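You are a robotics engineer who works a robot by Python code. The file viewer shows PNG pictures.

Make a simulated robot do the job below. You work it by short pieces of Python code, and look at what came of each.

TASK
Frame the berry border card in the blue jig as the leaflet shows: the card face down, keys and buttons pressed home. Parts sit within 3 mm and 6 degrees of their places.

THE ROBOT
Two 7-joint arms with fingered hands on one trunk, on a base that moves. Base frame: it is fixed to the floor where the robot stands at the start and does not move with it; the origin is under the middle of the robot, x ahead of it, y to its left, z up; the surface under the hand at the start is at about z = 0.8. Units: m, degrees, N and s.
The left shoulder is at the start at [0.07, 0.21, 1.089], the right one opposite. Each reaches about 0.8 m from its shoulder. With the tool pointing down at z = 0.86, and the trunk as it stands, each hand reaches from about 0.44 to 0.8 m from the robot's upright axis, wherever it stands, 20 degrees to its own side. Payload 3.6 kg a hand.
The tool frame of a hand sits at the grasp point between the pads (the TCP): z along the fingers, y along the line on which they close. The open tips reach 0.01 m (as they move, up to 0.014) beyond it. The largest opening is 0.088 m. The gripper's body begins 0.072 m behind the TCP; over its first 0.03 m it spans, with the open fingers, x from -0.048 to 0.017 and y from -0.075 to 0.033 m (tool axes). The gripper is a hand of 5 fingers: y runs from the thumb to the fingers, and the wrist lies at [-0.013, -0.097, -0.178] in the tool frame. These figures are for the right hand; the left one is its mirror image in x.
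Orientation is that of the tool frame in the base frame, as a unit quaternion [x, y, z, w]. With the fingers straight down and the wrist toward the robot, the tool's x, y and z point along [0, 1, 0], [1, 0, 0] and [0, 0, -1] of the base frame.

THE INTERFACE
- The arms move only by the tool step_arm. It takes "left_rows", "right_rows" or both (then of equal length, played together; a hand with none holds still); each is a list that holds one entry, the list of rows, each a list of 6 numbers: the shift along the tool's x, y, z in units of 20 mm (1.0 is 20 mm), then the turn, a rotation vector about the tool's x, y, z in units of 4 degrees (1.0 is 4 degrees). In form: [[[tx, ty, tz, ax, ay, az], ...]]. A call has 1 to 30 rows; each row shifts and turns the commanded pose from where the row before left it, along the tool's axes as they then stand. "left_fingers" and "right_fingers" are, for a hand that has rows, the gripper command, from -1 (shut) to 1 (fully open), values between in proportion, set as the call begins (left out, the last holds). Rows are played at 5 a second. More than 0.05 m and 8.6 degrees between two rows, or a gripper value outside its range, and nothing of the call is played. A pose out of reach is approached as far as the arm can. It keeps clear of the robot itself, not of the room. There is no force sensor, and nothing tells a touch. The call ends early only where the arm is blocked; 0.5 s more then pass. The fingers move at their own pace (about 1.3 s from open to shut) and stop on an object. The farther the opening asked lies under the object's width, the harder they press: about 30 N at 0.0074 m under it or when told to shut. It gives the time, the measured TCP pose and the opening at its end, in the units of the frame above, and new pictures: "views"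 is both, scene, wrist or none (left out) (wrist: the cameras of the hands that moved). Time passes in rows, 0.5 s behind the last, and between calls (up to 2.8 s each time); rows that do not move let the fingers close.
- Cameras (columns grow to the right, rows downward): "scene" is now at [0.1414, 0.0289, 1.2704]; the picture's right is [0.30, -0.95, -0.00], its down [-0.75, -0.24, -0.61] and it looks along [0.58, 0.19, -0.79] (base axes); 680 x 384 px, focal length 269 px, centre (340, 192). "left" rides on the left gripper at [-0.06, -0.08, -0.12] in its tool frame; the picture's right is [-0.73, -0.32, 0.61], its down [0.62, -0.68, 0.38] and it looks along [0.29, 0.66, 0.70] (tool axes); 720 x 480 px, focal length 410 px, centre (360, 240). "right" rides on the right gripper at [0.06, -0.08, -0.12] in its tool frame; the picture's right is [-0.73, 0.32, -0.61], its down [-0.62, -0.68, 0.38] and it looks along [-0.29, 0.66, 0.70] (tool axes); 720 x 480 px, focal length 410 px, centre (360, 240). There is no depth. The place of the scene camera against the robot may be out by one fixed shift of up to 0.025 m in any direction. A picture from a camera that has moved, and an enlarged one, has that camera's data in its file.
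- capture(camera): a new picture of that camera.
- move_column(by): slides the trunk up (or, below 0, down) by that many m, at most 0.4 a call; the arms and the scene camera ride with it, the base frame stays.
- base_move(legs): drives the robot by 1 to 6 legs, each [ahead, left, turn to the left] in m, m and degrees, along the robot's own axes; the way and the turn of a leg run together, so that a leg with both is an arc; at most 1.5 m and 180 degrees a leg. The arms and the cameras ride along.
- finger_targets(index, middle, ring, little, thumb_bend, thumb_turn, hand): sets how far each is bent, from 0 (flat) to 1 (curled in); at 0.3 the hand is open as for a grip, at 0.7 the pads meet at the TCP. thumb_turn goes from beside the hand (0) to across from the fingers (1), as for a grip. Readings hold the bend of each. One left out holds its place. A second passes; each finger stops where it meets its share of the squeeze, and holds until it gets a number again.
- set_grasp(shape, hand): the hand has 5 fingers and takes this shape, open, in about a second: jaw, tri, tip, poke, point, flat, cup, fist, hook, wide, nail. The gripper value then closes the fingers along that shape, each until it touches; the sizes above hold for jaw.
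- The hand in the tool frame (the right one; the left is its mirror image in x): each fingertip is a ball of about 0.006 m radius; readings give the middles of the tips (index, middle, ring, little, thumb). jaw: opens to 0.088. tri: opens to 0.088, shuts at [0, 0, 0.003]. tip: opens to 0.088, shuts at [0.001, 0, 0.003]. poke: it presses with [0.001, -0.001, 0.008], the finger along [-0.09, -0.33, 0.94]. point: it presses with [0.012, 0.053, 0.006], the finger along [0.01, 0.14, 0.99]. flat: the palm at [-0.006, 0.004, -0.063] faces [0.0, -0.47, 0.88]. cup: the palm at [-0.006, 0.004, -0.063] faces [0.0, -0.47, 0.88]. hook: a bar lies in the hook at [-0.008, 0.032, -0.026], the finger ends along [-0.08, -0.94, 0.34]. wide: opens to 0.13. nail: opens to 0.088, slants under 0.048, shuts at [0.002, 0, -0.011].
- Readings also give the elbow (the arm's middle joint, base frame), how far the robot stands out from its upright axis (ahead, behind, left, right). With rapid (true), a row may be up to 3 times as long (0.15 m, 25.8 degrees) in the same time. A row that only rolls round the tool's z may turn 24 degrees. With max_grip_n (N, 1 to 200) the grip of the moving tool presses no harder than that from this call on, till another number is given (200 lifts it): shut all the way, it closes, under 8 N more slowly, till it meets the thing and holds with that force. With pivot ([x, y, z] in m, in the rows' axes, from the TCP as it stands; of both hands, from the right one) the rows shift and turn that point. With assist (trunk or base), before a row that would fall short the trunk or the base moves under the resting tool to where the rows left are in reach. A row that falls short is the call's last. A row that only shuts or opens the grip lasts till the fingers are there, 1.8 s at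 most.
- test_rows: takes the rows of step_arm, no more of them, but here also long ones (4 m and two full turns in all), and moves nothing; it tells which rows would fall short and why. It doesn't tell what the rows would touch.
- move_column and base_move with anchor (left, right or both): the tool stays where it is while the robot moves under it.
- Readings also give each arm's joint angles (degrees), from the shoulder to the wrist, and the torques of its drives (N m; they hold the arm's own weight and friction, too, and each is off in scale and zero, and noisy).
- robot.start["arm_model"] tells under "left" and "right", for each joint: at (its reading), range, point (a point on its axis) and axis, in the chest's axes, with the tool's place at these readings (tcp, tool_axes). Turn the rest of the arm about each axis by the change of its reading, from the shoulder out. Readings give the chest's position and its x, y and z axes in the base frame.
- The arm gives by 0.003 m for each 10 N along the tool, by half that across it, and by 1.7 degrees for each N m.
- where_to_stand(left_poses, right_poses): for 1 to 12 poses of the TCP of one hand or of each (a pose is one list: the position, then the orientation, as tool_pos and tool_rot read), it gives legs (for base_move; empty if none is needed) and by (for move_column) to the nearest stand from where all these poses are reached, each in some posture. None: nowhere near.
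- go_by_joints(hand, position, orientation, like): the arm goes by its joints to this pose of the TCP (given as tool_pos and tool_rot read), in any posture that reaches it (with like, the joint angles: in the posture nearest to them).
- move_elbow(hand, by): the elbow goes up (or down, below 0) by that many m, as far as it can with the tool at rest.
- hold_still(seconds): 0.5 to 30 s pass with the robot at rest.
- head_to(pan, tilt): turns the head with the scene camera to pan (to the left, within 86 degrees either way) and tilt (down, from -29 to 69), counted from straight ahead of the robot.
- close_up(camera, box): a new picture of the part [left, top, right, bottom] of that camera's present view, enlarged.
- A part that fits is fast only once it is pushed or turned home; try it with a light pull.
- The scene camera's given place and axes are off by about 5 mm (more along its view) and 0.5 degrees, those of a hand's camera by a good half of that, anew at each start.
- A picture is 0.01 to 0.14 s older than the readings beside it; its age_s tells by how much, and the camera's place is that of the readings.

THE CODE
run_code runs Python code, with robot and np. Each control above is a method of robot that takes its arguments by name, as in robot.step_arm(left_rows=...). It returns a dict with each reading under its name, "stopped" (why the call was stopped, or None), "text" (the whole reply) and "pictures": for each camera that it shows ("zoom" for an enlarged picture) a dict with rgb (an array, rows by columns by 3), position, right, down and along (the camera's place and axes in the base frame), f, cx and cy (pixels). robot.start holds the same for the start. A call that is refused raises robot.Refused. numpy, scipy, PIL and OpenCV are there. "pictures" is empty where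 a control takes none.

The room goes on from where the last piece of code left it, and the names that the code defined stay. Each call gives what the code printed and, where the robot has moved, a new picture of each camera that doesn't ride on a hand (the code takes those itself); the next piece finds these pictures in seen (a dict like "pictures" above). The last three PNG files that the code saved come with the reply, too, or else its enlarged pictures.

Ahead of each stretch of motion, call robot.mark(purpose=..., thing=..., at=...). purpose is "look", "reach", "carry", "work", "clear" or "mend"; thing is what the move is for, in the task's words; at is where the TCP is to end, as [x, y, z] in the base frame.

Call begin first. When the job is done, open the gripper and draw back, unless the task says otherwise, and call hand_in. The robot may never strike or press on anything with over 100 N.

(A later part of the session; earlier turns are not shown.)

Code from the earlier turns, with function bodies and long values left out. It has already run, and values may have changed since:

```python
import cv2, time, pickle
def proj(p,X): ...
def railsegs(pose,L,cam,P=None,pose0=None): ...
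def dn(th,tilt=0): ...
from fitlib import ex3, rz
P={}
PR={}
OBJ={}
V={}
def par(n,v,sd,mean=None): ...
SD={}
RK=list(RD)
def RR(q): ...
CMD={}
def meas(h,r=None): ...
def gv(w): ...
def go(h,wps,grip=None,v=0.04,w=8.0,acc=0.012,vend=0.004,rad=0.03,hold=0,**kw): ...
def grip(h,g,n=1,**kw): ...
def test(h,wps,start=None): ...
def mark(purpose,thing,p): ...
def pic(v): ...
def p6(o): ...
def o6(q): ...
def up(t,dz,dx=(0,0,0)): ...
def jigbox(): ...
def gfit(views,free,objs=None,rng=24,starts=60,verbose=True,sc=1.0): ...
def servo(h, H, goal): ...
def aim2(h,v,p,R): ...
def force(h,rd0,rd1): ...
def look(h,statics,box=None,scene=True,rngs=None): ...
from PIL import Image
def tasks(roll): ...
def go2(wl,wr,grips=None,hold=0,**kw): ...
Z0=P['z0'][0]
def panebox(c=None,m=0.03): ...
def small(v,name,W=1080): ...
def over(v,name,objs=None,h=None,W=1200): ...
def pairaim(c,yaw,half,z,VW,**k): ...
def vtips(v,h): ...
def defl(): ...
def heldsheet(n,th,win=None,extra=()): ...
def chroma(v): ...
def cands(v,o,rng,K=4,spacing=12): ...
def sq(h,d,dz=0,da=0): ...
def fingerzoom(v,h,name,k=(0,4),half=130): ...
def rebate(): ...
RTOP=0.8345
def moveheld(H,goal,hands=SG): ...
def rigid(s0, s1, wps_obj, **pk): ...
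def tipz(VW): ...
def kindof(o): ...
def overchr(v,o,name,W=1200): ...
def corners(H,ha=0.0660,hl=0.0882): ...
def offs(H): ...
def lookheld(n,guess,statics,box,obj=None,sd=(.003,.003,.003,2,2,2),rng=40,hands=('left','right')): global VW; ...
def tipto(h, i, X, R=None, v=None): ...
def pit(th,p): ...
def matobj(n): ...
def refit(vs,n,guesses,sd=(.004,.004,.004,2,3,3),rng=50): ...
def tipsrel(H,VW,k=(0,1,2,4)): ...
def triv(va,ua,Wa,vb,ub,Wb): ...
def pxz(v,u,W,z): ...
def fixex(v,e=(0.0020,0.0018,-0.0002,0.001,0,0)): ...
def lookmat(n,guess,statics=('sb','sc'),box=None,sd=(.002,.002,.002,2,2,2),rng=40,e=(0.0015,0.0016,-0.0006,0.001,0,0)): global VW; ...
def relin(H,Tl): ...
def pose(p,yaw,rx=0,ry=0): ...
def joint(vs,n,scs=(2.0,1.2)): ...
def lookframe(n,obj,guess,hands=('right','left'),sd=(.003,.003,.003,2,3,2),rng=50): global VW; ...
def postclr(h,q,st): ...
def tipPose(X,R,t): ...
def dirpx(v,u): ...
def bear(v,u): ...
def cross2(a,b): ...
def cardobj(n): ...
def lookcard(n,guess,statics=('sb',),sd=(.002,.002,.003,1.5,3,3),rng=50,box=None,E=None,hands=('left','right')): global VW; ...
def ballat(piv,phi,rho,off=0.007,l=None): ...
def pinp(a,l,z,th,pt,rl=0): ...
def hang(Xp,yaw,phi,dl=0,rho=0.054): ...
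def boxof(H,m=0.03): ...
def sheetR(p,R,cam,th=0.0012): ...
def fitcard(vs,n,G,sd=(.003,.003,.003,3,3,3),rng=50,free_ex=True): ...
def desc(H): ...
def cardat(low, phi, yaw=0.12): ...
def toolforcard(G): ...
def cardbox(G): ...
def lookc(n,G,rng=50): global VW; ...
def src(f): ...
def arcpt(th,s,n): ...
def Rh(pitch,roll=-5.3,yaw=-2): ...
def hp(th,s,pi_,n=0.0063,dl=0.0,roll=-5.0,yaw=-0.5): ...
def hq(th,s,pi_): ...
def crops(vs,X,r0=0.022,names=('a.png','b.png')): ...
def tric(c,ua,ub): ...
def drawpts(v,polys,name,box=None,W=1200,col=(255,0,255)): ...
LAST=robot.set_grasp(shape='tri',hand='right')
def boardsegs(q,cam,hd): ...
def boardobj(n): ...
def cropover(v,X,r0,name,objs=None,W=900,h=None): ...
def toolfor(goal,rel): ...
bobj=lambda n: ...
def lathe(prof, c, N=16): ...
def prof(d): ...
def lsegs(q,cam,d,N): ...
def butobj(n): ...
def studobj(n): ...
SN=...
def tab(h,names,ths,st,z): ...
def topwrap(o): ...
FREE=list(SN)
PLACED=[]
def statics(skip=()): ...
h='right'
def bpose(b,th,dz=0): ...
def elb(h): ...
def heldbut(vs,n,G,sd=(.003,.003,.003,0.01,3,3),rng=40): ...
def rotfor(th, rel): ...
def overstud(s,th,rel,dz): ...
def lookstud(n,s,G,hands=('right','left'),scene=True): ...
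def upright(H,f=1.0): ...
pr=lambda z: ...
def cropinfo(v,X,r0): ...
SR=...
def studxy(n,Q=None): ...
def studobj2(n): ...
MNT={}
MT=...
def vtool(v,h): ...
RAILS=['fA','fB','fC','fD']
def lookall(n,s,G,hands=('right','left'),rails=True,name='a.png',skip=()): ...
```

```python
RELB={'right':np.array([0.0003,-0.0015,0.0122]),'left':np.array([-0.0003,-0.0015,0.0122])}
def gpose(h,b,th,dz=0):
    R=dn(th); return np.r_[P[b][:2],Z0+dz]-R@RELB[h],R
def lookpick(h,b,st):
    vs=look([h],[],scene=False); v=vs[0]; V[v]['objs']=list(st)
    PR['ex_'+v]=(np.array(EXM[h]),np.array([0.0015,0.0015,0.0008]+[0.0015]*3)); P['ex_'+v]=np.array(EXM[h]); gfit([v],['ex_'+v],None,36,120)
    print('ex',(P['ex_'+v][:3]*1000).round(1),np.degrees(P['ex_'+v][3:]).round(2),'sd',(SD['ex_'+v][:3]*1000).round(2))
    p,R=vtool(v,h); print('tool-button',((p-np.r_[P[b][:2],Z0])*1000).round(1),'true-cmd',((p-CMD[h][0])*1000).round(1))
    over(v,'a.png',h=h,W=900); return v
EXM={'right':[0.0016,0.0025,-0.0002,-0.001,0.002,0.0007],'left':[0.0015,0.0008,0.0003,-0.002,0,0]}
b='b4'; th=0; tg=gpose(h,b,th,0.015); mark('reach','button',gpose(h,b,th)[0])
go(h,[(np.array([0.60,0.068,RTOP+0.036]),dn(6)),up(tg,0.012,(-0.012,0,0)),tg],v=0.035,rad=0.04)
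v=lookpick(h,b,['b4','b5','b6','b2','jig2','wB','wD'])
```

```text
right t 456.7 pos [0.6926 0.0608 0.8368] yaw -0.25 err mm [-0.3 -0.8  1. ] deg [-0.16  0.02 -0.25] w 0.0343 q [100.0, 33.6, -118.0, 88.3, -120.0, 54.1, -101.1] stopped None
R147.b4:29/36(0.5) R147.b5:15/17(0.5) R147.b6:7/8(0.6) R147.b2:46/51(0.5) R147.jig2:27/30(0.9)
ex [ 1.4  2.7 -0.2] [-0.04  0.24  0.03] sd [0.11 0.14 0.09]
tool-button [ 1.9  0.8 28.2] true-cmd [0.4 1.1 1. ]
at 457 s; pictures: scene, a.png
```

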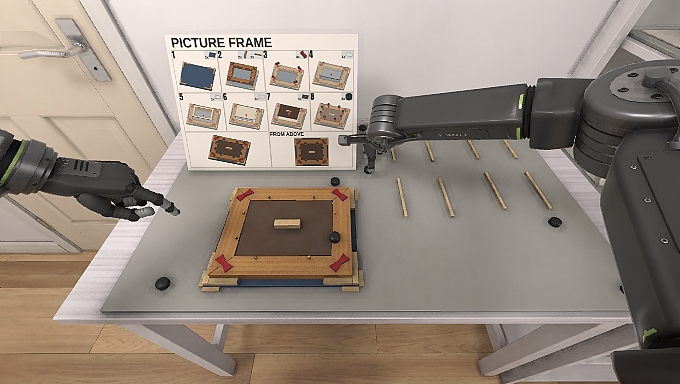

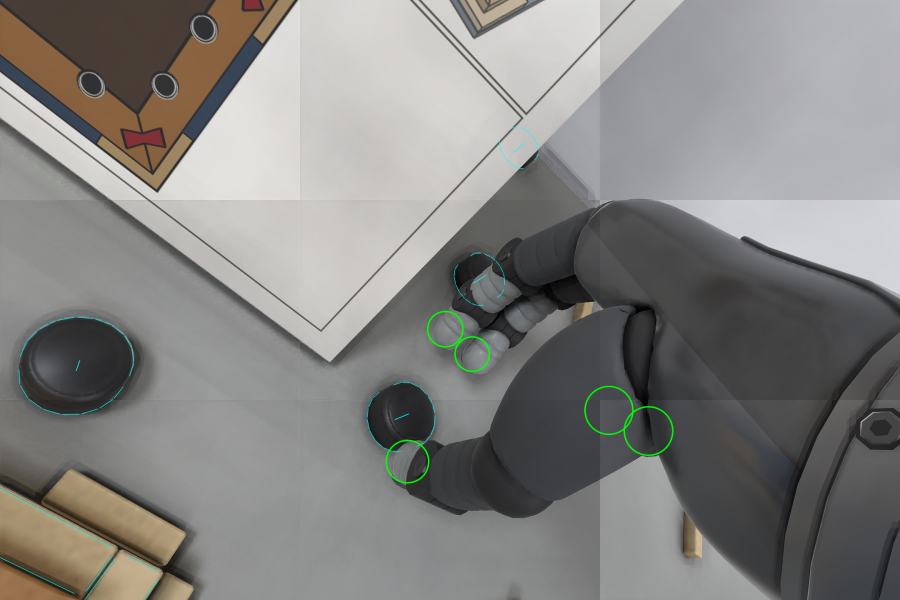

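```python
def pickdown(h,v,b,th,N=9):
    gp=aim2(h,v,*gpose(h,b,th)); go(h,[gp],v=0.007,vend=0.003)
    grip(h,-1,1,max_grip_n=N); print(LAST[h+'_fingertips'][0],LAST[h+'_fingertips'][1],LAST[h+'_fingertips'][4])
def relnow(h,b,st):
    vs=look([h],[],scene=False); v=vs[0]; V[v]['objs']=list(st)
    PR['ex_'+v]=(np.array(EXM[h]),np.array([0.0015,0.0015,0.0008]+[0.0015]*3)); P['ex_'+v]=np.array(EXM[h])
    if st: gfit([v],['ex_'+v],None,36,120,verbose=False)
    H=heldbut(vs,'hb',o6(P[b]),sd=(.003,.003,.001,.01,2,2)); p,R=vtool(v,h); rel=(R.T@(H[0]-p),R.T@H[1]); print('rel',(rel[0]*1000).round(1),'tool z',round((p[2]-Z0)*1000,1))
    cropover(v,H[0]+[0,0,0.005],0.04,'b.png',['hb'],W=600); return rel
pickdown(h,v,b,th)
relb=relnow(h,b,['b2','jig2'])
```

```text
right t 457.9 pos [0.6928 0.0592 0.8205] yaw -0.25 err mm [ 0.3 -1.3  0.7] deg [-0.09 -0.07 -0.25] w 0.0343 q [98.2, 33.2, -118.4, 87.6, -122.1, 53.0, -99.8] stopped None
right t 459.3 pos [0.6927 0.0591 0.8204] yaw -0.25 err mm [ 0.2 -1.4  0.6] deg [-0.09 -0.07 -0.25] w 0.0178 q [98.2, 33.3, -118.4, 87.6, -122.1, 53.0, -99.7] stopped None
[0.0072, 0.0146, 0.003] [-0.0076, 0.0117, 0.0027] [0.0001, -0.0143, 0.0018]
R148.hb:29/34(0.3)
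hb [ 0.6949  0.062   0.8093 -0.      0.2868  1.3812] sd [0.34 0.23 0.39 0.01 0.91 1.07]
rel [ 0.1  1.6 11.3] tool z 12.0
at 459 s; pictures: scene, b.png
```

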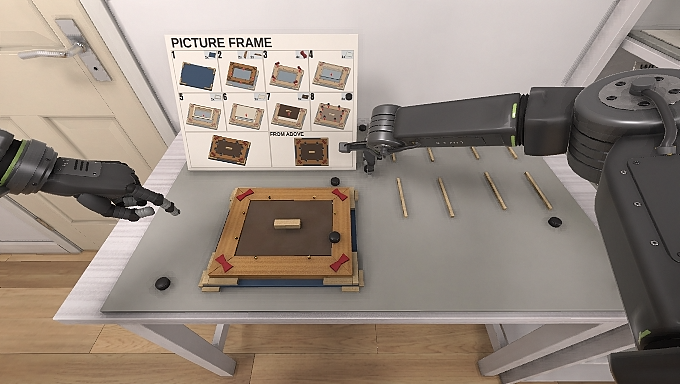

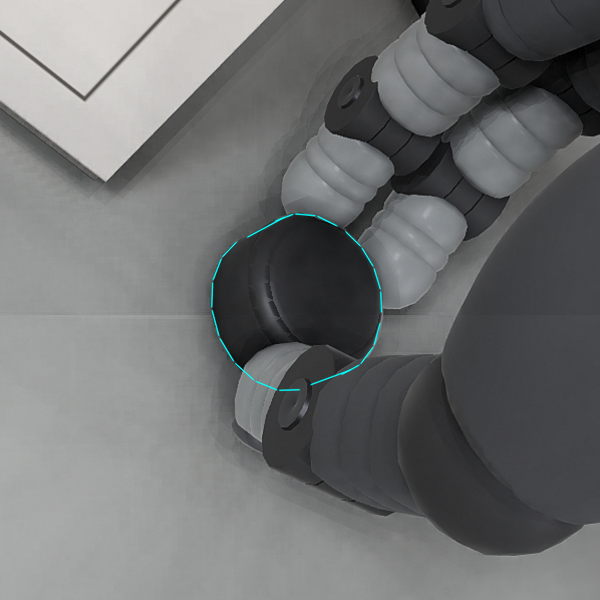

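```python
OFFH={'right':np.array([0.0008,0.0015,0.0005]),'left':np.array([0.001,0.001,0.0005])}
def hoverpose(h,s,th,dz=0.0095,rel=None):
    R=dn(th); return np.r_[studxy(s),RTOP+dz]-R@(RELB[h] if rel is None else rel)-OFFH[h],R
s='sFR'; th=25; tg=hoverpose(h,s,th,rel=np.array([0.0003,0,0.0118])); mark('carry','button',tg[0]-[0,0,0.0095])
c=CMD[h]; z=tg[0][2]+0.006
go(h,[(np.r_[c[0][:2]+[-0.004,0],z-0.005],c[1]),(np.array([0.635,0.075,z+0.002]),dn(8)),up(tg,0.006,(0.003,-0.008,0)),tg],v=0.03,rad=0.03)
vs,H=lookall('hb',s,(np.r_[studxy(s),RTOP+0.0095],np.eye(3))); print(LAST['right_width'])
```

```text
right t 461.7 pos [0.5794 0.1856 0.8558] yaw 24.64 err mm [ 0.4 -1.2  0.5] deg [-0.07 -0.09 -0.36] w 0.0167 q [102.8, 26.6, -115.5, 106.1, -123.6, 54.3, -101.1] stopped None
R149 n 135 ex [ 1.8  2.2 -0.1] [-0.    0.17 -0.02]
L149 n 328 ex [2.6 1.1 0.3] [-0.08  0.02  0.03]
S149 n 420 ex [-0.2 -0.  -0.1] [ 0.01 -0.04  0.03]
R149.hb:25/32(0.4) L149.hb:16/18(0.4) S149.hb:10/15(0.2)
hb [ 0.5809  0.1876  0.8451  0.     -1.7867  2.2485] sd [0.15 0.08 0.14 0.01 0.71 0.8 ]
rails moved [[-0.0, 0.0, 0.0], [-0.3, 0.1, -0.0], [-0.0, 0.1, -0.0], [-0.0, 0.0, -0.1]]
{'R149': 29, 'L149': 16, 'S149': 13}
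button - stud mm [ 1.35 -0.97 10.52] tilt [-1.9  2.1]
rel [ 0.2  1.3 11.1] true-cmd [0.8 0.2 0.8]
0.0167
at 462 s; pictures: scene, a.png
```

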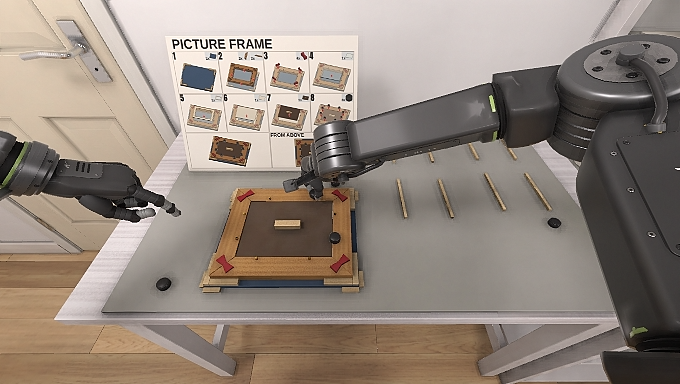

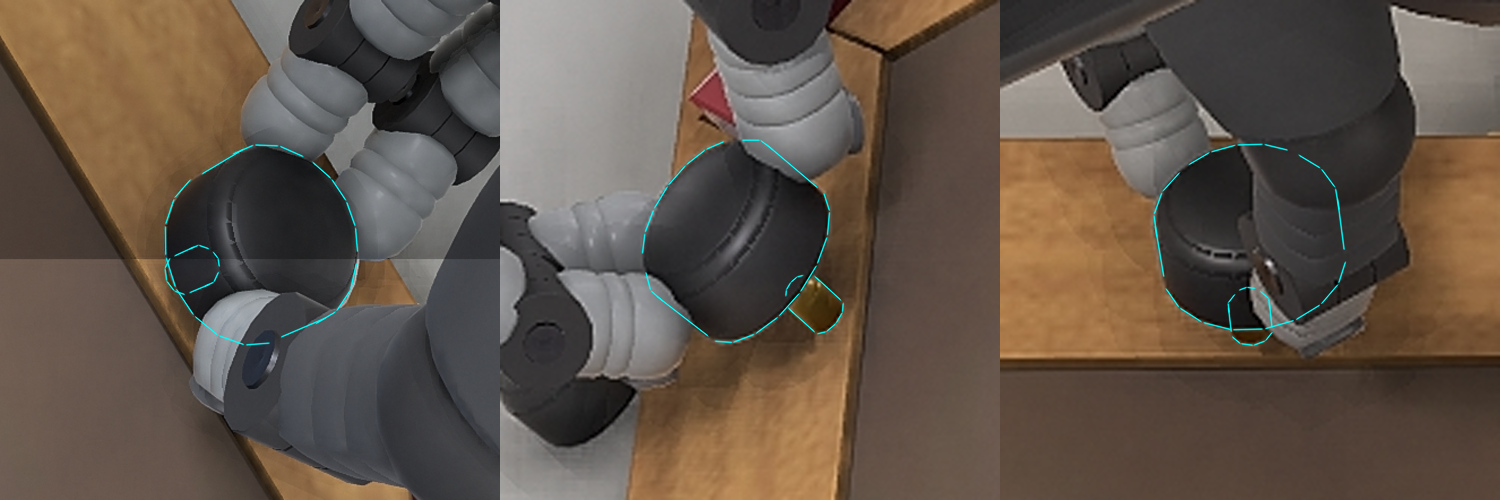

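```python
def align(h,s,H,dz=0.0068,f=0.7):
    g=(np.r_[studxy(s),RTOP+dz],upright(H,f)); go(h,[servo(h,H,g)],v=0.002,w=1.5,vend=0.002); return g
g=align(h,s,H); vs,H=lookall('hb',s,g,rails=False)
```

```text
right t 462.7 pos [0.5765 0.1865 0.8524] yaw 24.89 err mm [-0.9 -1.   0.9] deg [-0.05 -0.05 -0.11] w 0.0167 q [101.8, 27.1, -115.5, 107.5, -127.6, 54.1, -98.1] stopped None
R150 n 146 ex [ 1.7  1.4 -1.5] [ 0.05 -0.19 -0.15]
L150 n 316 ex [2.7 1.1 0.5] [-0.05  0.04  0.02]
S150 n 410 ex [-0.1 -0.  -0.2] [ 0.02 -0.03  0.02]
R150.hb:27/33(0.4) L150.hb:17/18(0.5) S150.hb:12/17(0.8)
hb [ 0.5789  0.1898  0.8408 -0.      0.9543  0.5915] sd [0.15 0.08 0.14 0.01 0.71 0.78]
{'R150': 30, 'L150': 17, 'S150': 13}
button - stud mm [-0.57  1.22  6.31] tilt [0.9 0.3]
rel [ 0.1  1.4 11.3] true-cmd [0.  1.4 0.5]
at 463 s; pictures: scene, a.png
```

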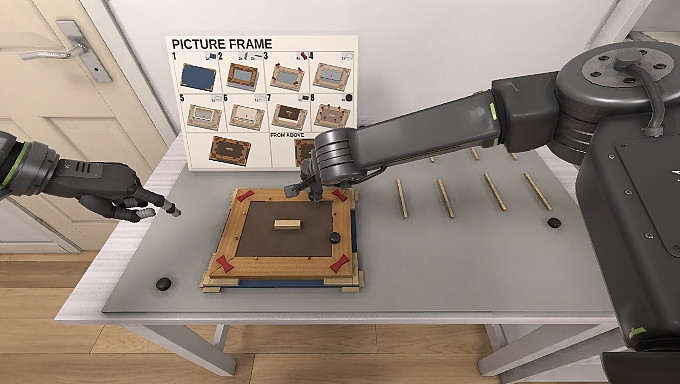

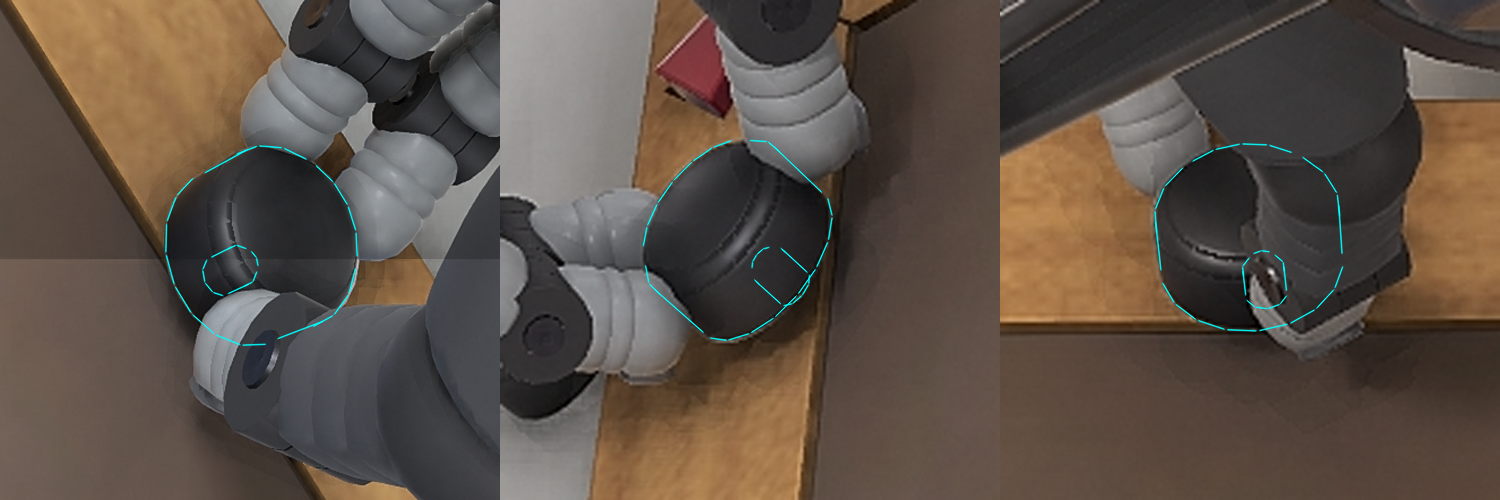

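```python
def lower(h,s,H,f=0.75,dz=0.002):
    e=np.r_[(studxy(s)-H[0][:2])*f,0]; c=CMD[h]; d=H[0][2]-RTOP
    wps=[(c[0]+e+[0,0,min(0,0.0062-d)],c[1])] if np.linalg.norm(e)>0.0003 else []
    go(h,wps+[(c[0]+e+[0,0,dz-d],c[1])],v=0.0015,vend=0.0015,rad=0.0005); return np.r_[studxy(s),RTOP+dz],H[1]
rd0=dict(LAST); g=lower(h,s,H); vs,H=lookall('hb',s,g,rails=False); print('force',force(h,rd0,LAST))
```

```text
right t 463.9 pos [0.5795 0.1866 0.848 ] yaw 24.89 err mm [1.7 0.  0.8] deg [-0.05 -0.05 -0.11] w 0.0164 q [101.2, 27.2, -115.7, 107.3, -128.3, 53.8, -98.0] stopped None
R151 n 141 ex [0.2 3.1 0.7] [ 0.09 -0.07 -0.06]
L151 n 319 ex [2.8 1.1 0.6] [-0.05  0.07  0.02]
S151 n 407 ex [-0.1 -0.1 -0.1] [ 0.02 -0.02  0.02]
R151.hb:27/33(0.3) L151.hb:13/19(0.5) S151.hb:11/16(0.6)
hb [ 0.5796  0.1881  0.8362  0.     -2.0619  0.5019] sd [0.17 0.08 0.15 0.01 0.7  0.84]
{'R151': 33, 'L151': 17, 'S151': 14}
button - stud mm [-0.02 -0.45  1.76] tilt [-2.1  0.5]
rel [-0.2  0.8 11.7] true-cmd [0.5 1.1 0.7]
force [ 1.8  2.8 -2.4]
at 464 s; pictures: scene, a.png
```

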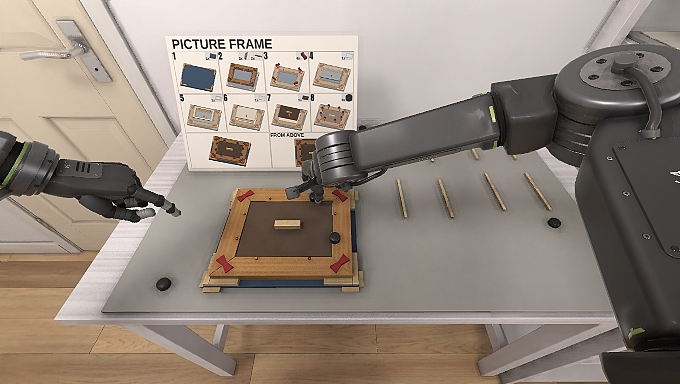

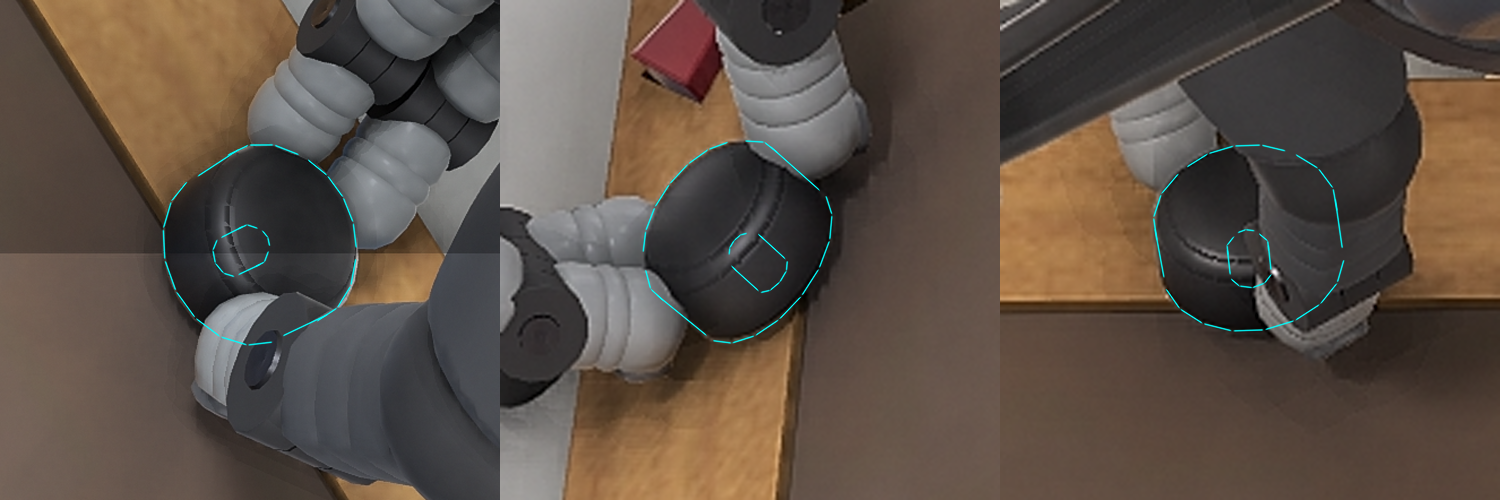

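```python
rd0=dict(LAST); c0=CMD[h]; d0=H[0][2]-RTOP; mark('work','button',c0[0]-[0,0,d0])
go(h,[up(c0,-d0-0.006)],v=0.003,vend=0.002); print('force',force(h,rd0,LAST))
vs,H=lookall('hb',s,(np.r_[studxy(s),RTOP+0.0005],np.eye(3)),rails=False); tipsrel(H,{'right':vs[0]},(0,1,4))
```

```text
right t 464.9 pos [0.5775 0.1876 0.844 ] yaw 24.63 err mm [-0.3  1.   4.6] deg [ 0.05 -0.12 -0.36] w 0.0172 q [100.6, 27.1, -115.8, 106.9, -129.1, 53.6, -97.6] stopped None
force [ 0.   0.9 -9.4]
R152 n 137 ex [ 0.7  2.5 -0.5] [0.04 0.1  0.05]
L152 n 317 ex [1.1 0.4 1. ] [0.01 0.04 0.03]
S152 n 402 ex [ 0.   0.  -0.2] [ 0.01 -0.03  0.02]
R152.hb:29/34(0.4) L152.hb:15/22(0.5) S152.hb:11/14(0.4)
hb [ 0.5795  0.1885  0.8345 -0.     -2.0833  1.5068] sd [0.15 0.08 0.14 0.01 0.7  0.8 ]
{'R152': 30, 'L152': 17, 'S152': 14}
button - stud mm [ 0.04 -0.17 -0.01] tilt [-2.1  1.4]
rel [-0.2  0.8  9.8] true-cmd [0.7 1.5 4.9]
right [[8.9, 12.4, 8.2], [11.7, -2.0, 7.8], [-13.8, -7.0, 7.1]] z [33.4 33.5 33.6]
at 465 s; pictures: scene, a.png
```

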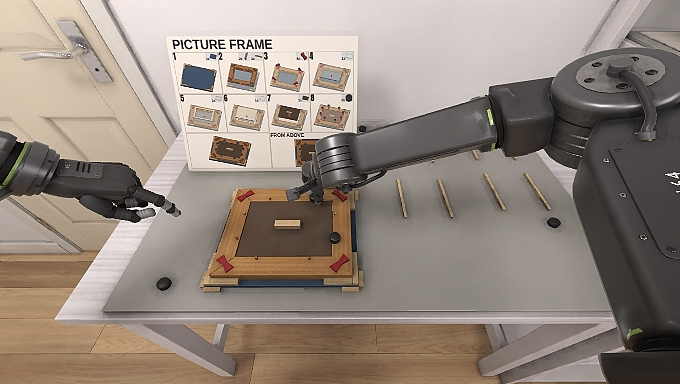

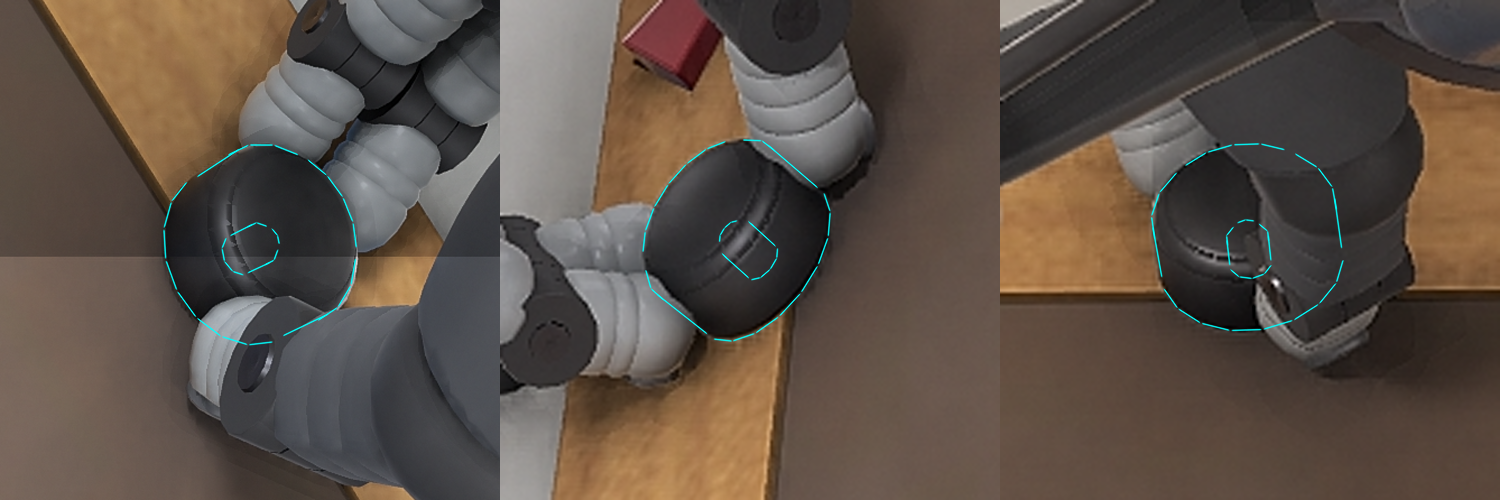

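```python
def railtop6(n,r):
    long=int(r in('fC','fD')); 
    def f(Q,cam):
        q=Q[n]; S=railsegs(q,Q['rl'][long],cam,dict(zip(RK,Q['rd']))); out=[]
        for s_ in S:
            if s_ is not None:
                m=(np.array(s_[0])+s_[1])/2; L=np.linalg.norm(np.array(s_[0])-s_[1])
                if m[2]<RTOP-0.003 or L<0.06: s_=None
            out.append(s_)
        return out
    return ([n],f,2.0,'wood')
def raillift(vs,s):
    r=SR[s][0]; z=P['z0'][0]+P['jd'][2]; par('r6',[P[r][0],P[r][1],z,P[r][2],0,0],[0.0004,0.0004,0.002,0.15,1.5,1.0]); OBJ['r6']=railtop6('r6',r)
    for v in vs: V[v]['objs'].append('r6')
    gfit(vs,['r6'],['r6'],14,60,verbose=False); q=P['r6']
    for v in vs: V[v]['objs'].remove('r6')
    loc=rz(P[r][2]).T@(np.r_[studxy(s),RTOP]-np.r_[P[r][:2],z]); X=q[:3]+RR(q)@loc
    print('rail at stud mm',((X-np.r_[studxy(s),RTOP])*1000).round(2),'sd z',round(SD['r6'][2]*1000,2),'tilt',q[4:].round(2)); return X[2]-RTOP
def diffs(va,vb,name='b.png'):
    out=[]
    for a,b in zip(va[1:],vb[1:]):
        A,Bm=V[a]['rgb'],V[b]['rgb']; u=proj(pic(b),np.array(jigbox())); x0,y0=np.maximum(u.min(0),0).astype(int); x1,y1=np.minimum(u.max(0),[min(A.shape[1],Bm.shape[1]),min(A.shape[0],Bm.shape[0])]).astype(int)
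        d=np.clip(128+2*(A[y0:y1,x0:x1].astype(int)-Bm[y0:y1,x0:x1]),0,255).astype(np.uint8); out.append(cv2.resize(d,(int(d.shape[1]*650/d.shape[0]),650),interpolation=cv2.INTER_AREA))
    Image.fromarray(np.hstack(out)).save(name)
raillift(vs,s); va=vs; cP=CMD[h]
go(h,[up(cP,0.0073)],v=0.003,vend=0.002)
vs,H=lookall('hb',s,(np.r_[studxy(s),RTOP+0.001],np.eye(3)),rails=False); raillift(vs,s); diffs(va,vs)
```

```text
rail at stud mm [ 0.05  0.   -0.01] sd z 0.3 tilt [ 0.02 -0.08]
right t 466.0 pos [0.5786 0.1861 0.8458] yaw 24.78 err mm [ 0.8 -0.5 -0.9] deg [ 0.01  0.2  -0.21] w 0.0177 q [101.0, 27.2, -115.6, 107.2, -128.5, 53.8, -97.9] stopped None
R153 n 138 ex [ 0.1  2.8 -1. ] [ 0.06  0.   -0.02]
L153 n 321 ex [ 2.9  0.8 -0. ] [-0.02  0.11 -0.05]
S153 n 406 ex [-0.1 -0.1 -0.2] [ 0.03 -0.02  0.01]
R153.hb:33/33(0.4) L153.hb:13/19(0.4) S153.hb:13/16(0.5)
hb [ 0.5796  0.1884  0.8345 -0.     -1.5926  1.3633] sd [0.17 0.08 0.15 0.01 0.66 0.8 ]
{'R153': 32, 'L153': 16, 'S153': 14}
button - stud mm [ 0.08 -0.2   0.  ] tilt [-1.6  1.1]
rel [-0.   0.7 11.5] true-cmd [ 0.9  1.2 -0.7]
rail at stud mm [0.06 0.   0.02] sd z 0.3 tilt [ 0.   -0.05]
at 466 s; pictures: scene, a.png, b.png
```

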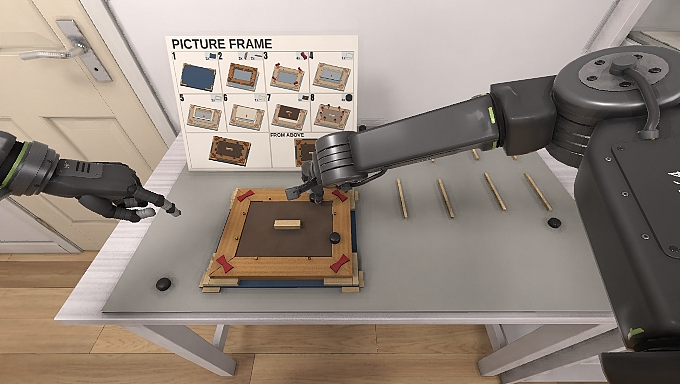

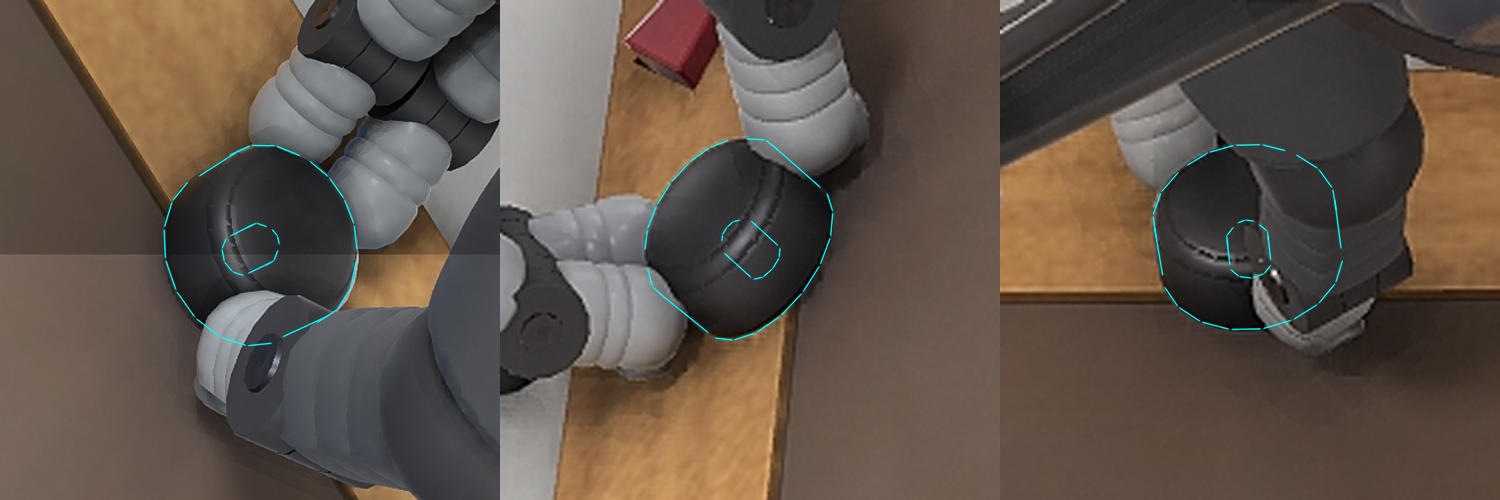

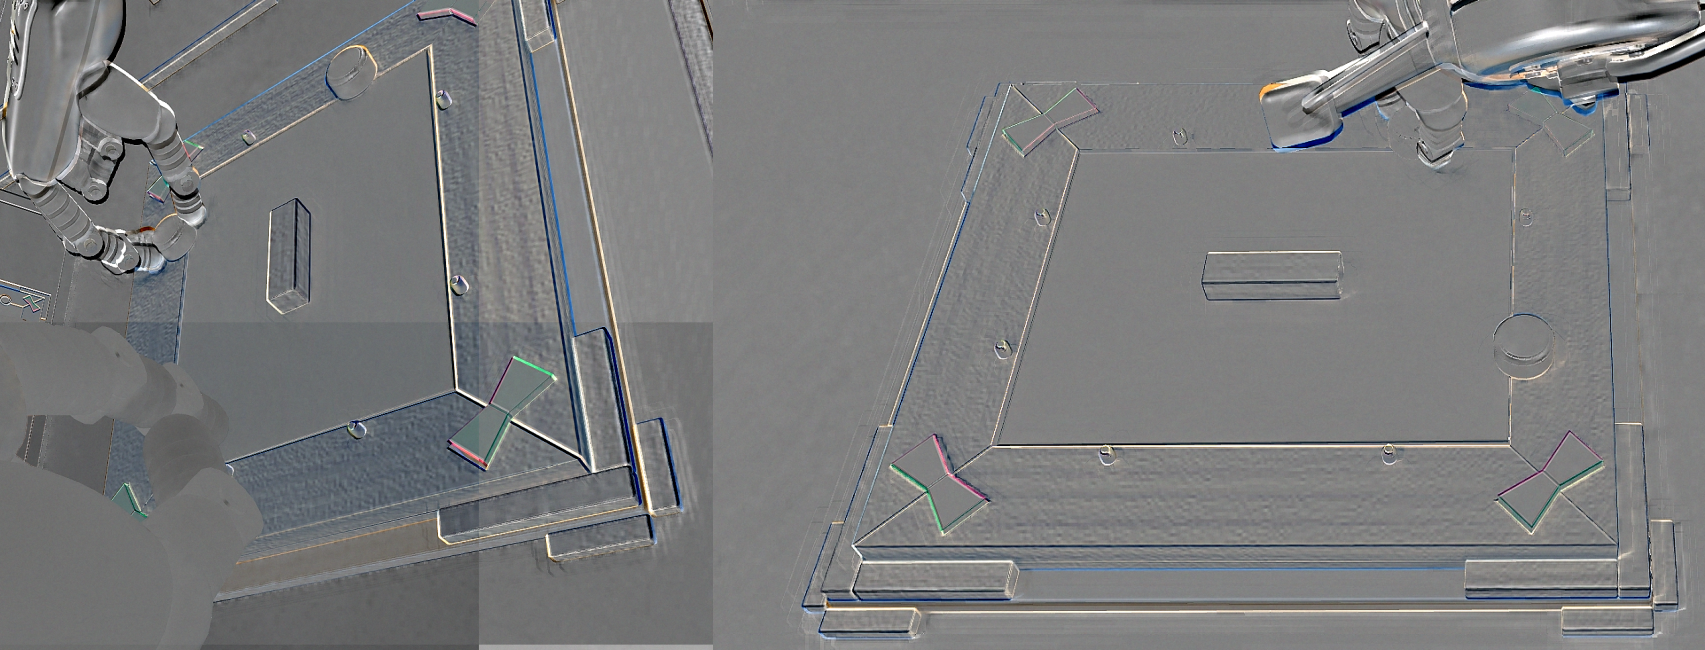

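```python
va=vs
go(h,[up(cP,0.0095)],v=0.002,vend=0.002)
vs,H=lookall('hb',s,(np.r_[studxy(s),RTOP+0.001],np.eye(3)),rails=False); raillift(vs,s); diffs(va,vs)
```

```text
right t 466.6 pos [0.579  0.1875 0.8489] yaw 24.78 err mm [ 1.2  0.9 -0. ] deg [-0.15  0.19 -0.21] w 0.0177 q [101.2, 27.3, -115.5, 107.3, -128.2, 53.9, -98.1] stopped None
R154 n 145 ex [ 0.4  2.2 -0.7] [ 0.24  0.24 -0.47]
L154 n 309 ex [ 2.7  0.8 -0.1] [-0.02  0.07 -0.03]
S154 n 406 ex [ 0.1 -0.1 -0.2] [ 0.02 -0.01  0.02]
R154.hb:27/34(0.4) L154.hb:12/19(0.9) S154.hb:7/17(1.4)
hb [ 0.5781  0.1885  0.8366 -0.      0.6839 -0.4587] sd [0.16 0.08 0.14 0.01 0.68 0.86]
{'R154': 33, 'L154': 18, 'S154': 16}
button - stud mm [-1.16  0.01  1.97] tilt [ 1.4 -1.5]
rel [ 0.5  0.9 11.2] true-cmd [-0.3  0.9 -1.3]
rail at stud mm [ 0.19 -0.   -0.27] sd z 0.31 tilt [-0.05  0.22]
at 467 s; pictures: scene, a.png, b.png
```

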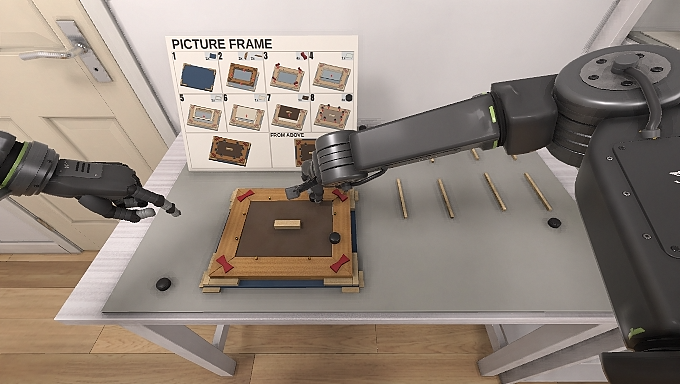

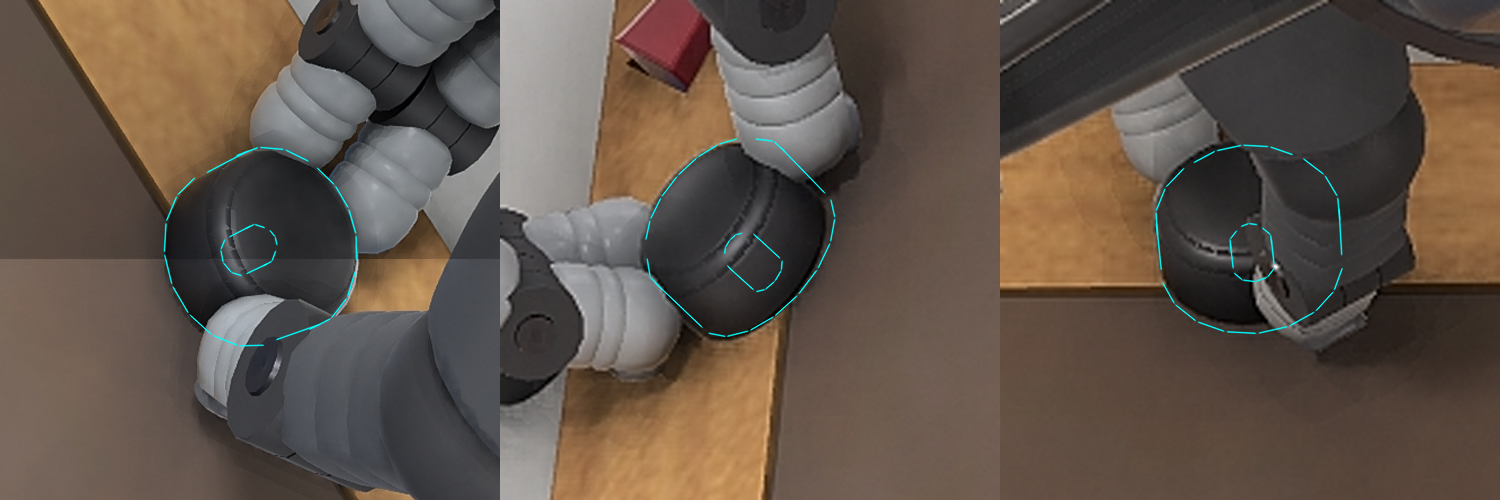

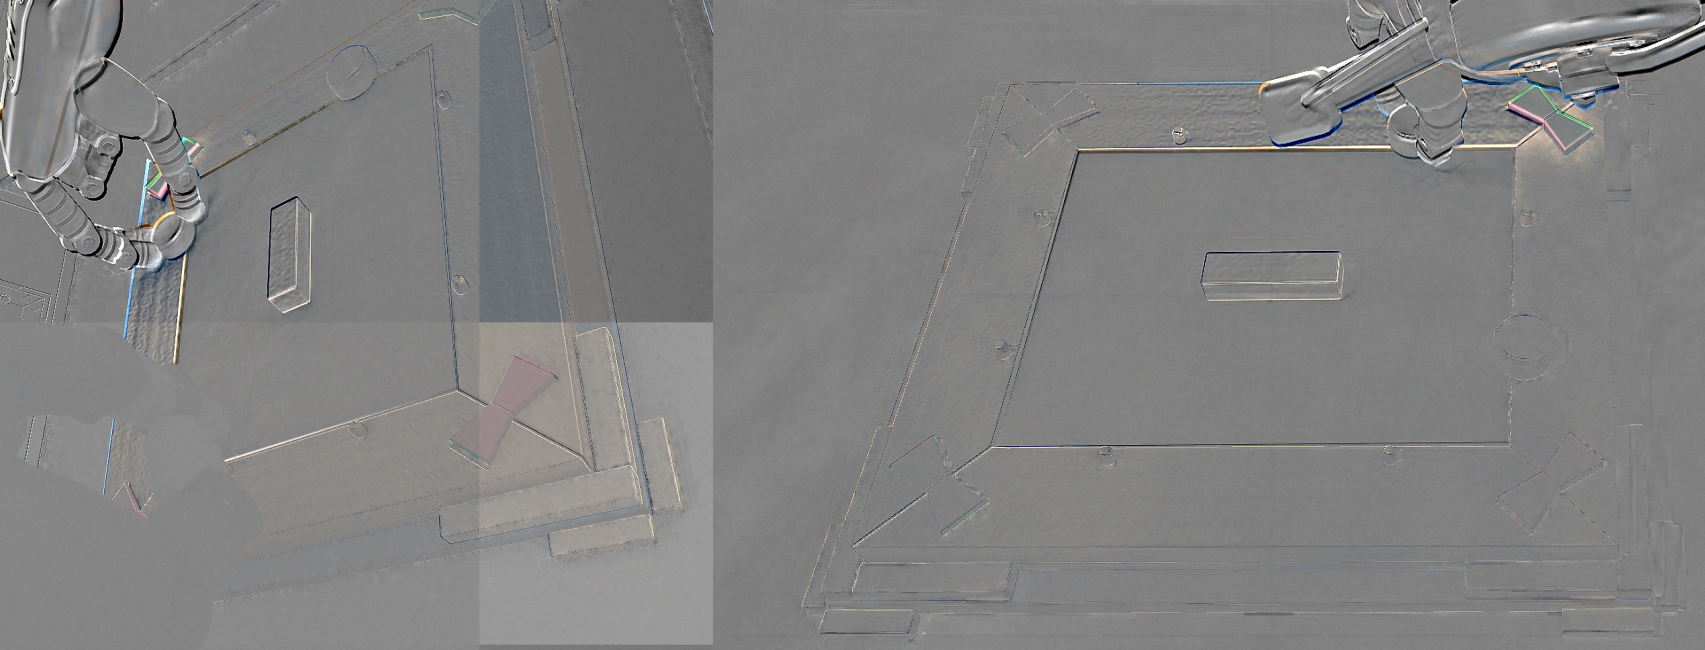

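```python
def release(h,s,cP,nxt):
    go(h,[up(cP,0.003)],v=0.003,vend=0.002)
    mark('clear','button',cP[0]+[0,0,0.03])
    go(h,[up(cP,0.0068)],grip=gv(0.034),v=0.002,hold=1)
    n='p'+s[1:]; par(n,[*studxy(s),RTOP,0,0,0],[0.0005,0.0005,0.0005,0.01,1,1]); OBJ[n]=butobj(n); FREE.remove(s); PLACED.append(n)
    return up(cP,0.034)
w0=release(h,s,cP,None)
b='b5'; th=8; tg=gpose(h,b,th,0.015); mark('reach','button',gpose(h,b,th)[0])
wps=[w0,(np.array([0.625,0.06,RTOP+0.038]),dn(14)),up(tg,0.014,(-0.03,-0.004,0)),tg]
test(h,wps); go(h,wps,v=0.035,rad=0.04)
v=lookpick(h,b,['b5','b6']); elb(h)
vs=look(['left'],statics()); raillift(vs,'sFR'); Image.fromarray(V[vs[1]]['rgb']).save('b.png')
```

```text
right t 467.5 pos [0.5781 0.1862 0.8452] yaw 24.78 err mm [ 0.3 -0.4  2.8] deg [-0.13  0.03 -0.21] w 0.0178 q [100.7, 27.2, -115.7, 107.1, -128.9, 53.8, -97.8] stopped None
right t 468.6 pos [0.5778 0.1864 0.8452] yaw 24.78 err mm [ 0.  -0.2 -1. ] deg [-0.15  0.19 -0.21] w 0.0322 q [100.9, 27.2, -115.6, 107.2, -128.5, 53.9, -97.9] stopped None
every row is in reach
right fingertips at the last pose, as now bent (base frame): [[0.757, 0.242, 0.834], [0.763, 0.229, 0.834], [0.742, 0.206, 0.888], [0.744, 0.196, 0.893], [0.718, 0.219, 0.834]]
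right t 471.4 pos [0.7715 0.0538 0.8376] yaw 8.19 err mm [ 0.4 -1.5  1.8] deg [0.01 0.32 0.19] w 0.0342 q [93.8, 25.9, -114.2, 60.4, -102.6, 43.0, -133.3] stopped None
R155.b5:36/36(0.3) R155.b6:14/15(0.4)
ex [ 2.1  3.1 -1.4] [-0.05  0.18  0.02] sd [0.14 0.26 0.3 ]
tool-button [ 2.6  0.4 28.3] true-cmd [1.1 0.5 1.1]
right elbow [ 0.442 -0.134  1.099] shelf clearance 0.286
L156 n 344 ex [ 2.7  0.8 -0. ] [-0.01  0.07 -0.03]
S156 n 446 ex [-0.3  0.  -0.2] [ 0.01 -0.05  0.02]
rail at stud mm [ 0.07  0.01 -0.03] sd z 0.38 tilt [ 0.02 -0.08]
at 471 s; pictures: scene, a.png, b.png
```

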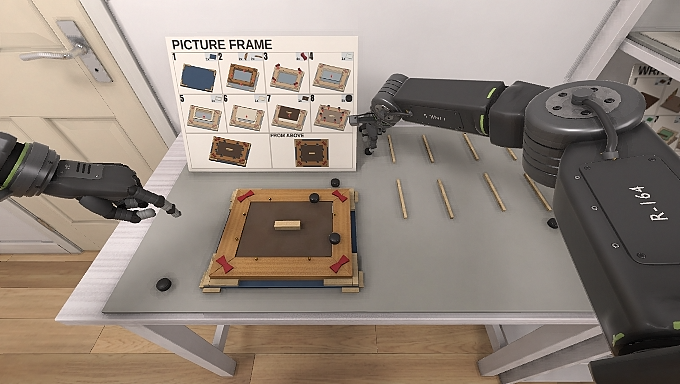

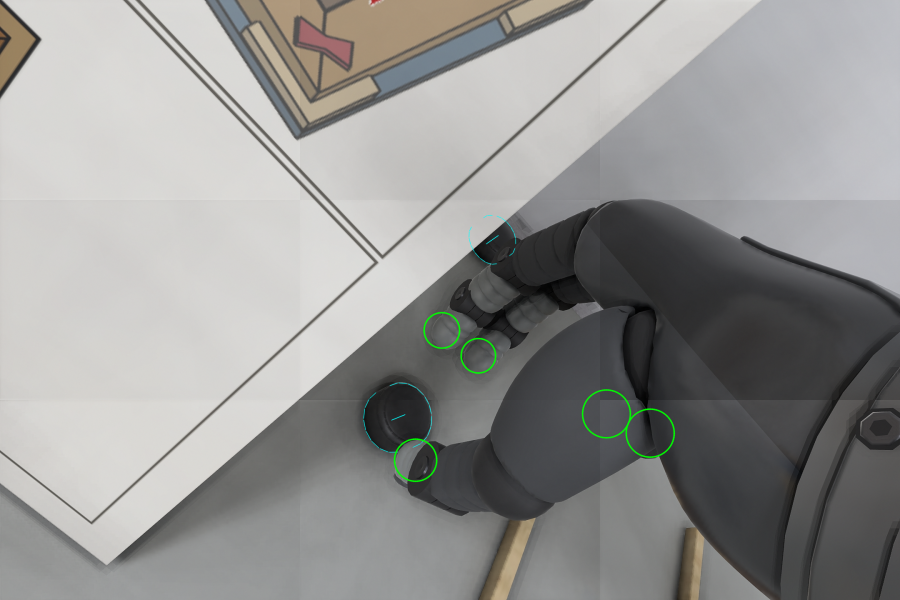

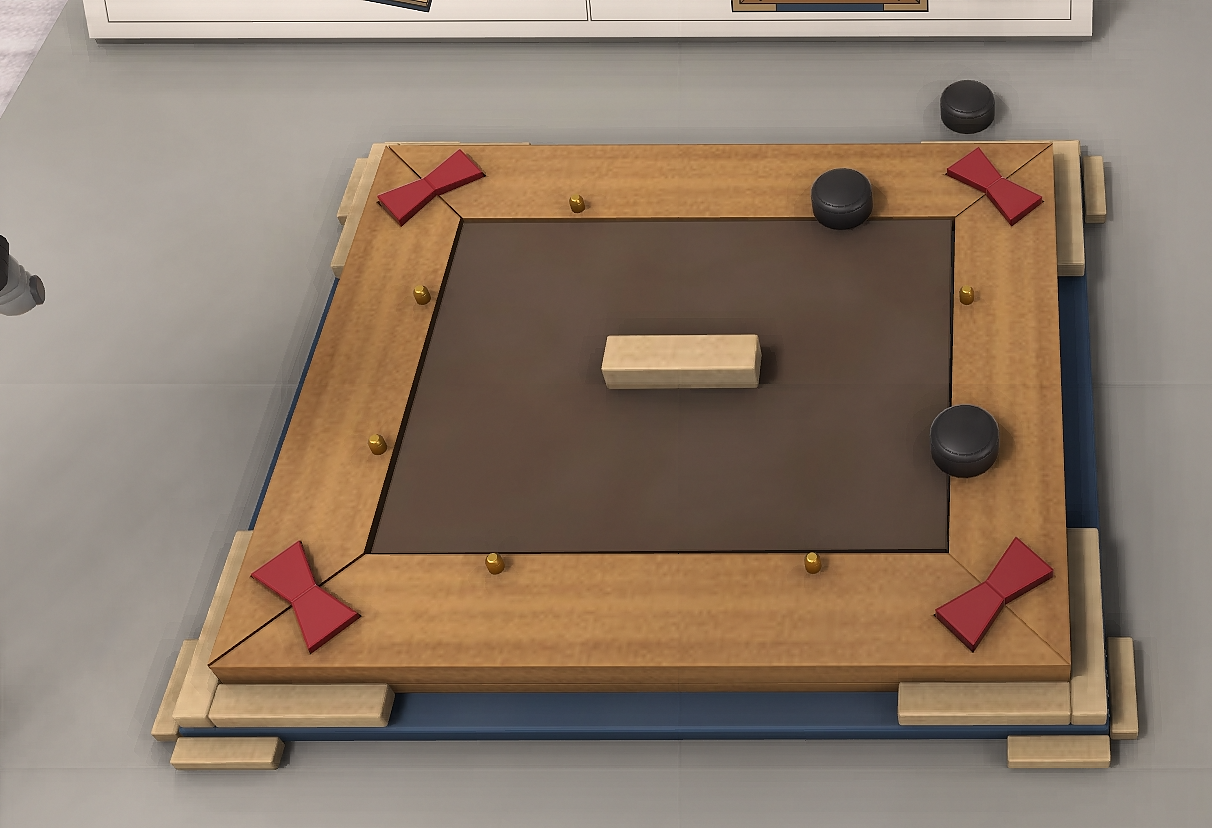

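```python
pickdown(h,v,b,th); relb=relnow(h,b,['b6'])
assert 0.008<relb[0][2]<0.0145 and abs(relb[0][0])<0.003
s='sFL'; th=28; tg=hoverpose(h,s,th,rel=np.array([0.0002,0.001,0.0115])); mark('carry','button',tg[0]-[0,0,0.0095])
c=CMD[h]; z=RTOP+0.034
go(h,[(np.r_[c[0][:2]+[-0.01,-0.002],z-0.012],c[1]),(np.array([0.60,0.06,z]),dn(14)),(np.r_[tg[0][:2]+[0,-0.02],z],dn(26)),tg],v=0.035,rad=0.05)
vs,H=lookall('hb',s,(np.r_[studxy(s),RTOP+0.0095],np.eye(3))); print(LAST['right_width'])
```

```text
right t 472.6 pos [0.7706 0.0546 0.8215] yaw 8.19 err mm [ 0.6 -0.2  1.7] deg [0.01 0.16 0.19] w 0.0342 q [92.2, 25.5, -114.7, 59.9, -104.0, 41.5, -132.1] stopped None
right t 474.1 pos [0.771  0.0544 0.8213] yaw 8.19 err mm [ 1.  -0.5  1.5] deg [0.01 0.16 0.19] w 0.0129 q [92.2, 25.4, -114.7, 59.7, -103.9, 41.4, -132.2] stopped None
[0.0064, 0.0116, 0.0038] [-0.0071, 0.0087, 0.0035] [-0.0001, -0.0178, 0.0025]
R157.hb:32/38(0.4)
hb [ 0.7692  0.0561  0.8089 -0.      0.8304  0.9956] sd [0.28 0.15 0.32 0.01 0.75 1.02]
rel [ 1.  -2.6 11.1] tool z 11.4
right t 477.5 pos [0.5774 0.2832 0.8554] yaw 27.97 err mm [-0.2  0.7  0.4] deg [ 0.18 -0.14 -0.03] w 0.0133 q [101.2, 10.1, -113.3, 91.9, -118.3, 53.8, -102.7] stopped None
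R158 n 123 ex [0.4 1.8 0.2] [-0.12  0.2  -0.06]
L158 n 342 ex [ 2.8  0.9 -0. ] [-0.01  0.09 -0.04]
S158 n 440 ex [-0.4  0.1 -0.3] [ 0.01 -0.06  0.02]
R158.hb:31/35(0.7) L158.hb:0/2(3.1) S158.hb:13/14(0.5)
hb [ 0.5759  0.286   0.8449 -0.     -0.4396  2.6094] sd [0.24 0.08 0.23 0.01 0.68 1.05]
rails moved [[0.0, 0.0, 0.0], [0.1, 0.1, 0.0], [0.1, 0.0, 0.0], [0.0, -0.9, -0.0]]
{'R158': 35, 'L158': 1, 'S158': 13}
button - stud mm [-3.42  2.34 10.5 ] tilt [-0.4  2.6]
rel [ 2.4 -1.1 10.9] true-cmd [0.3 2.  0.9]
0.0133
at 478 s; pictures: scene, b.png, a.png
```

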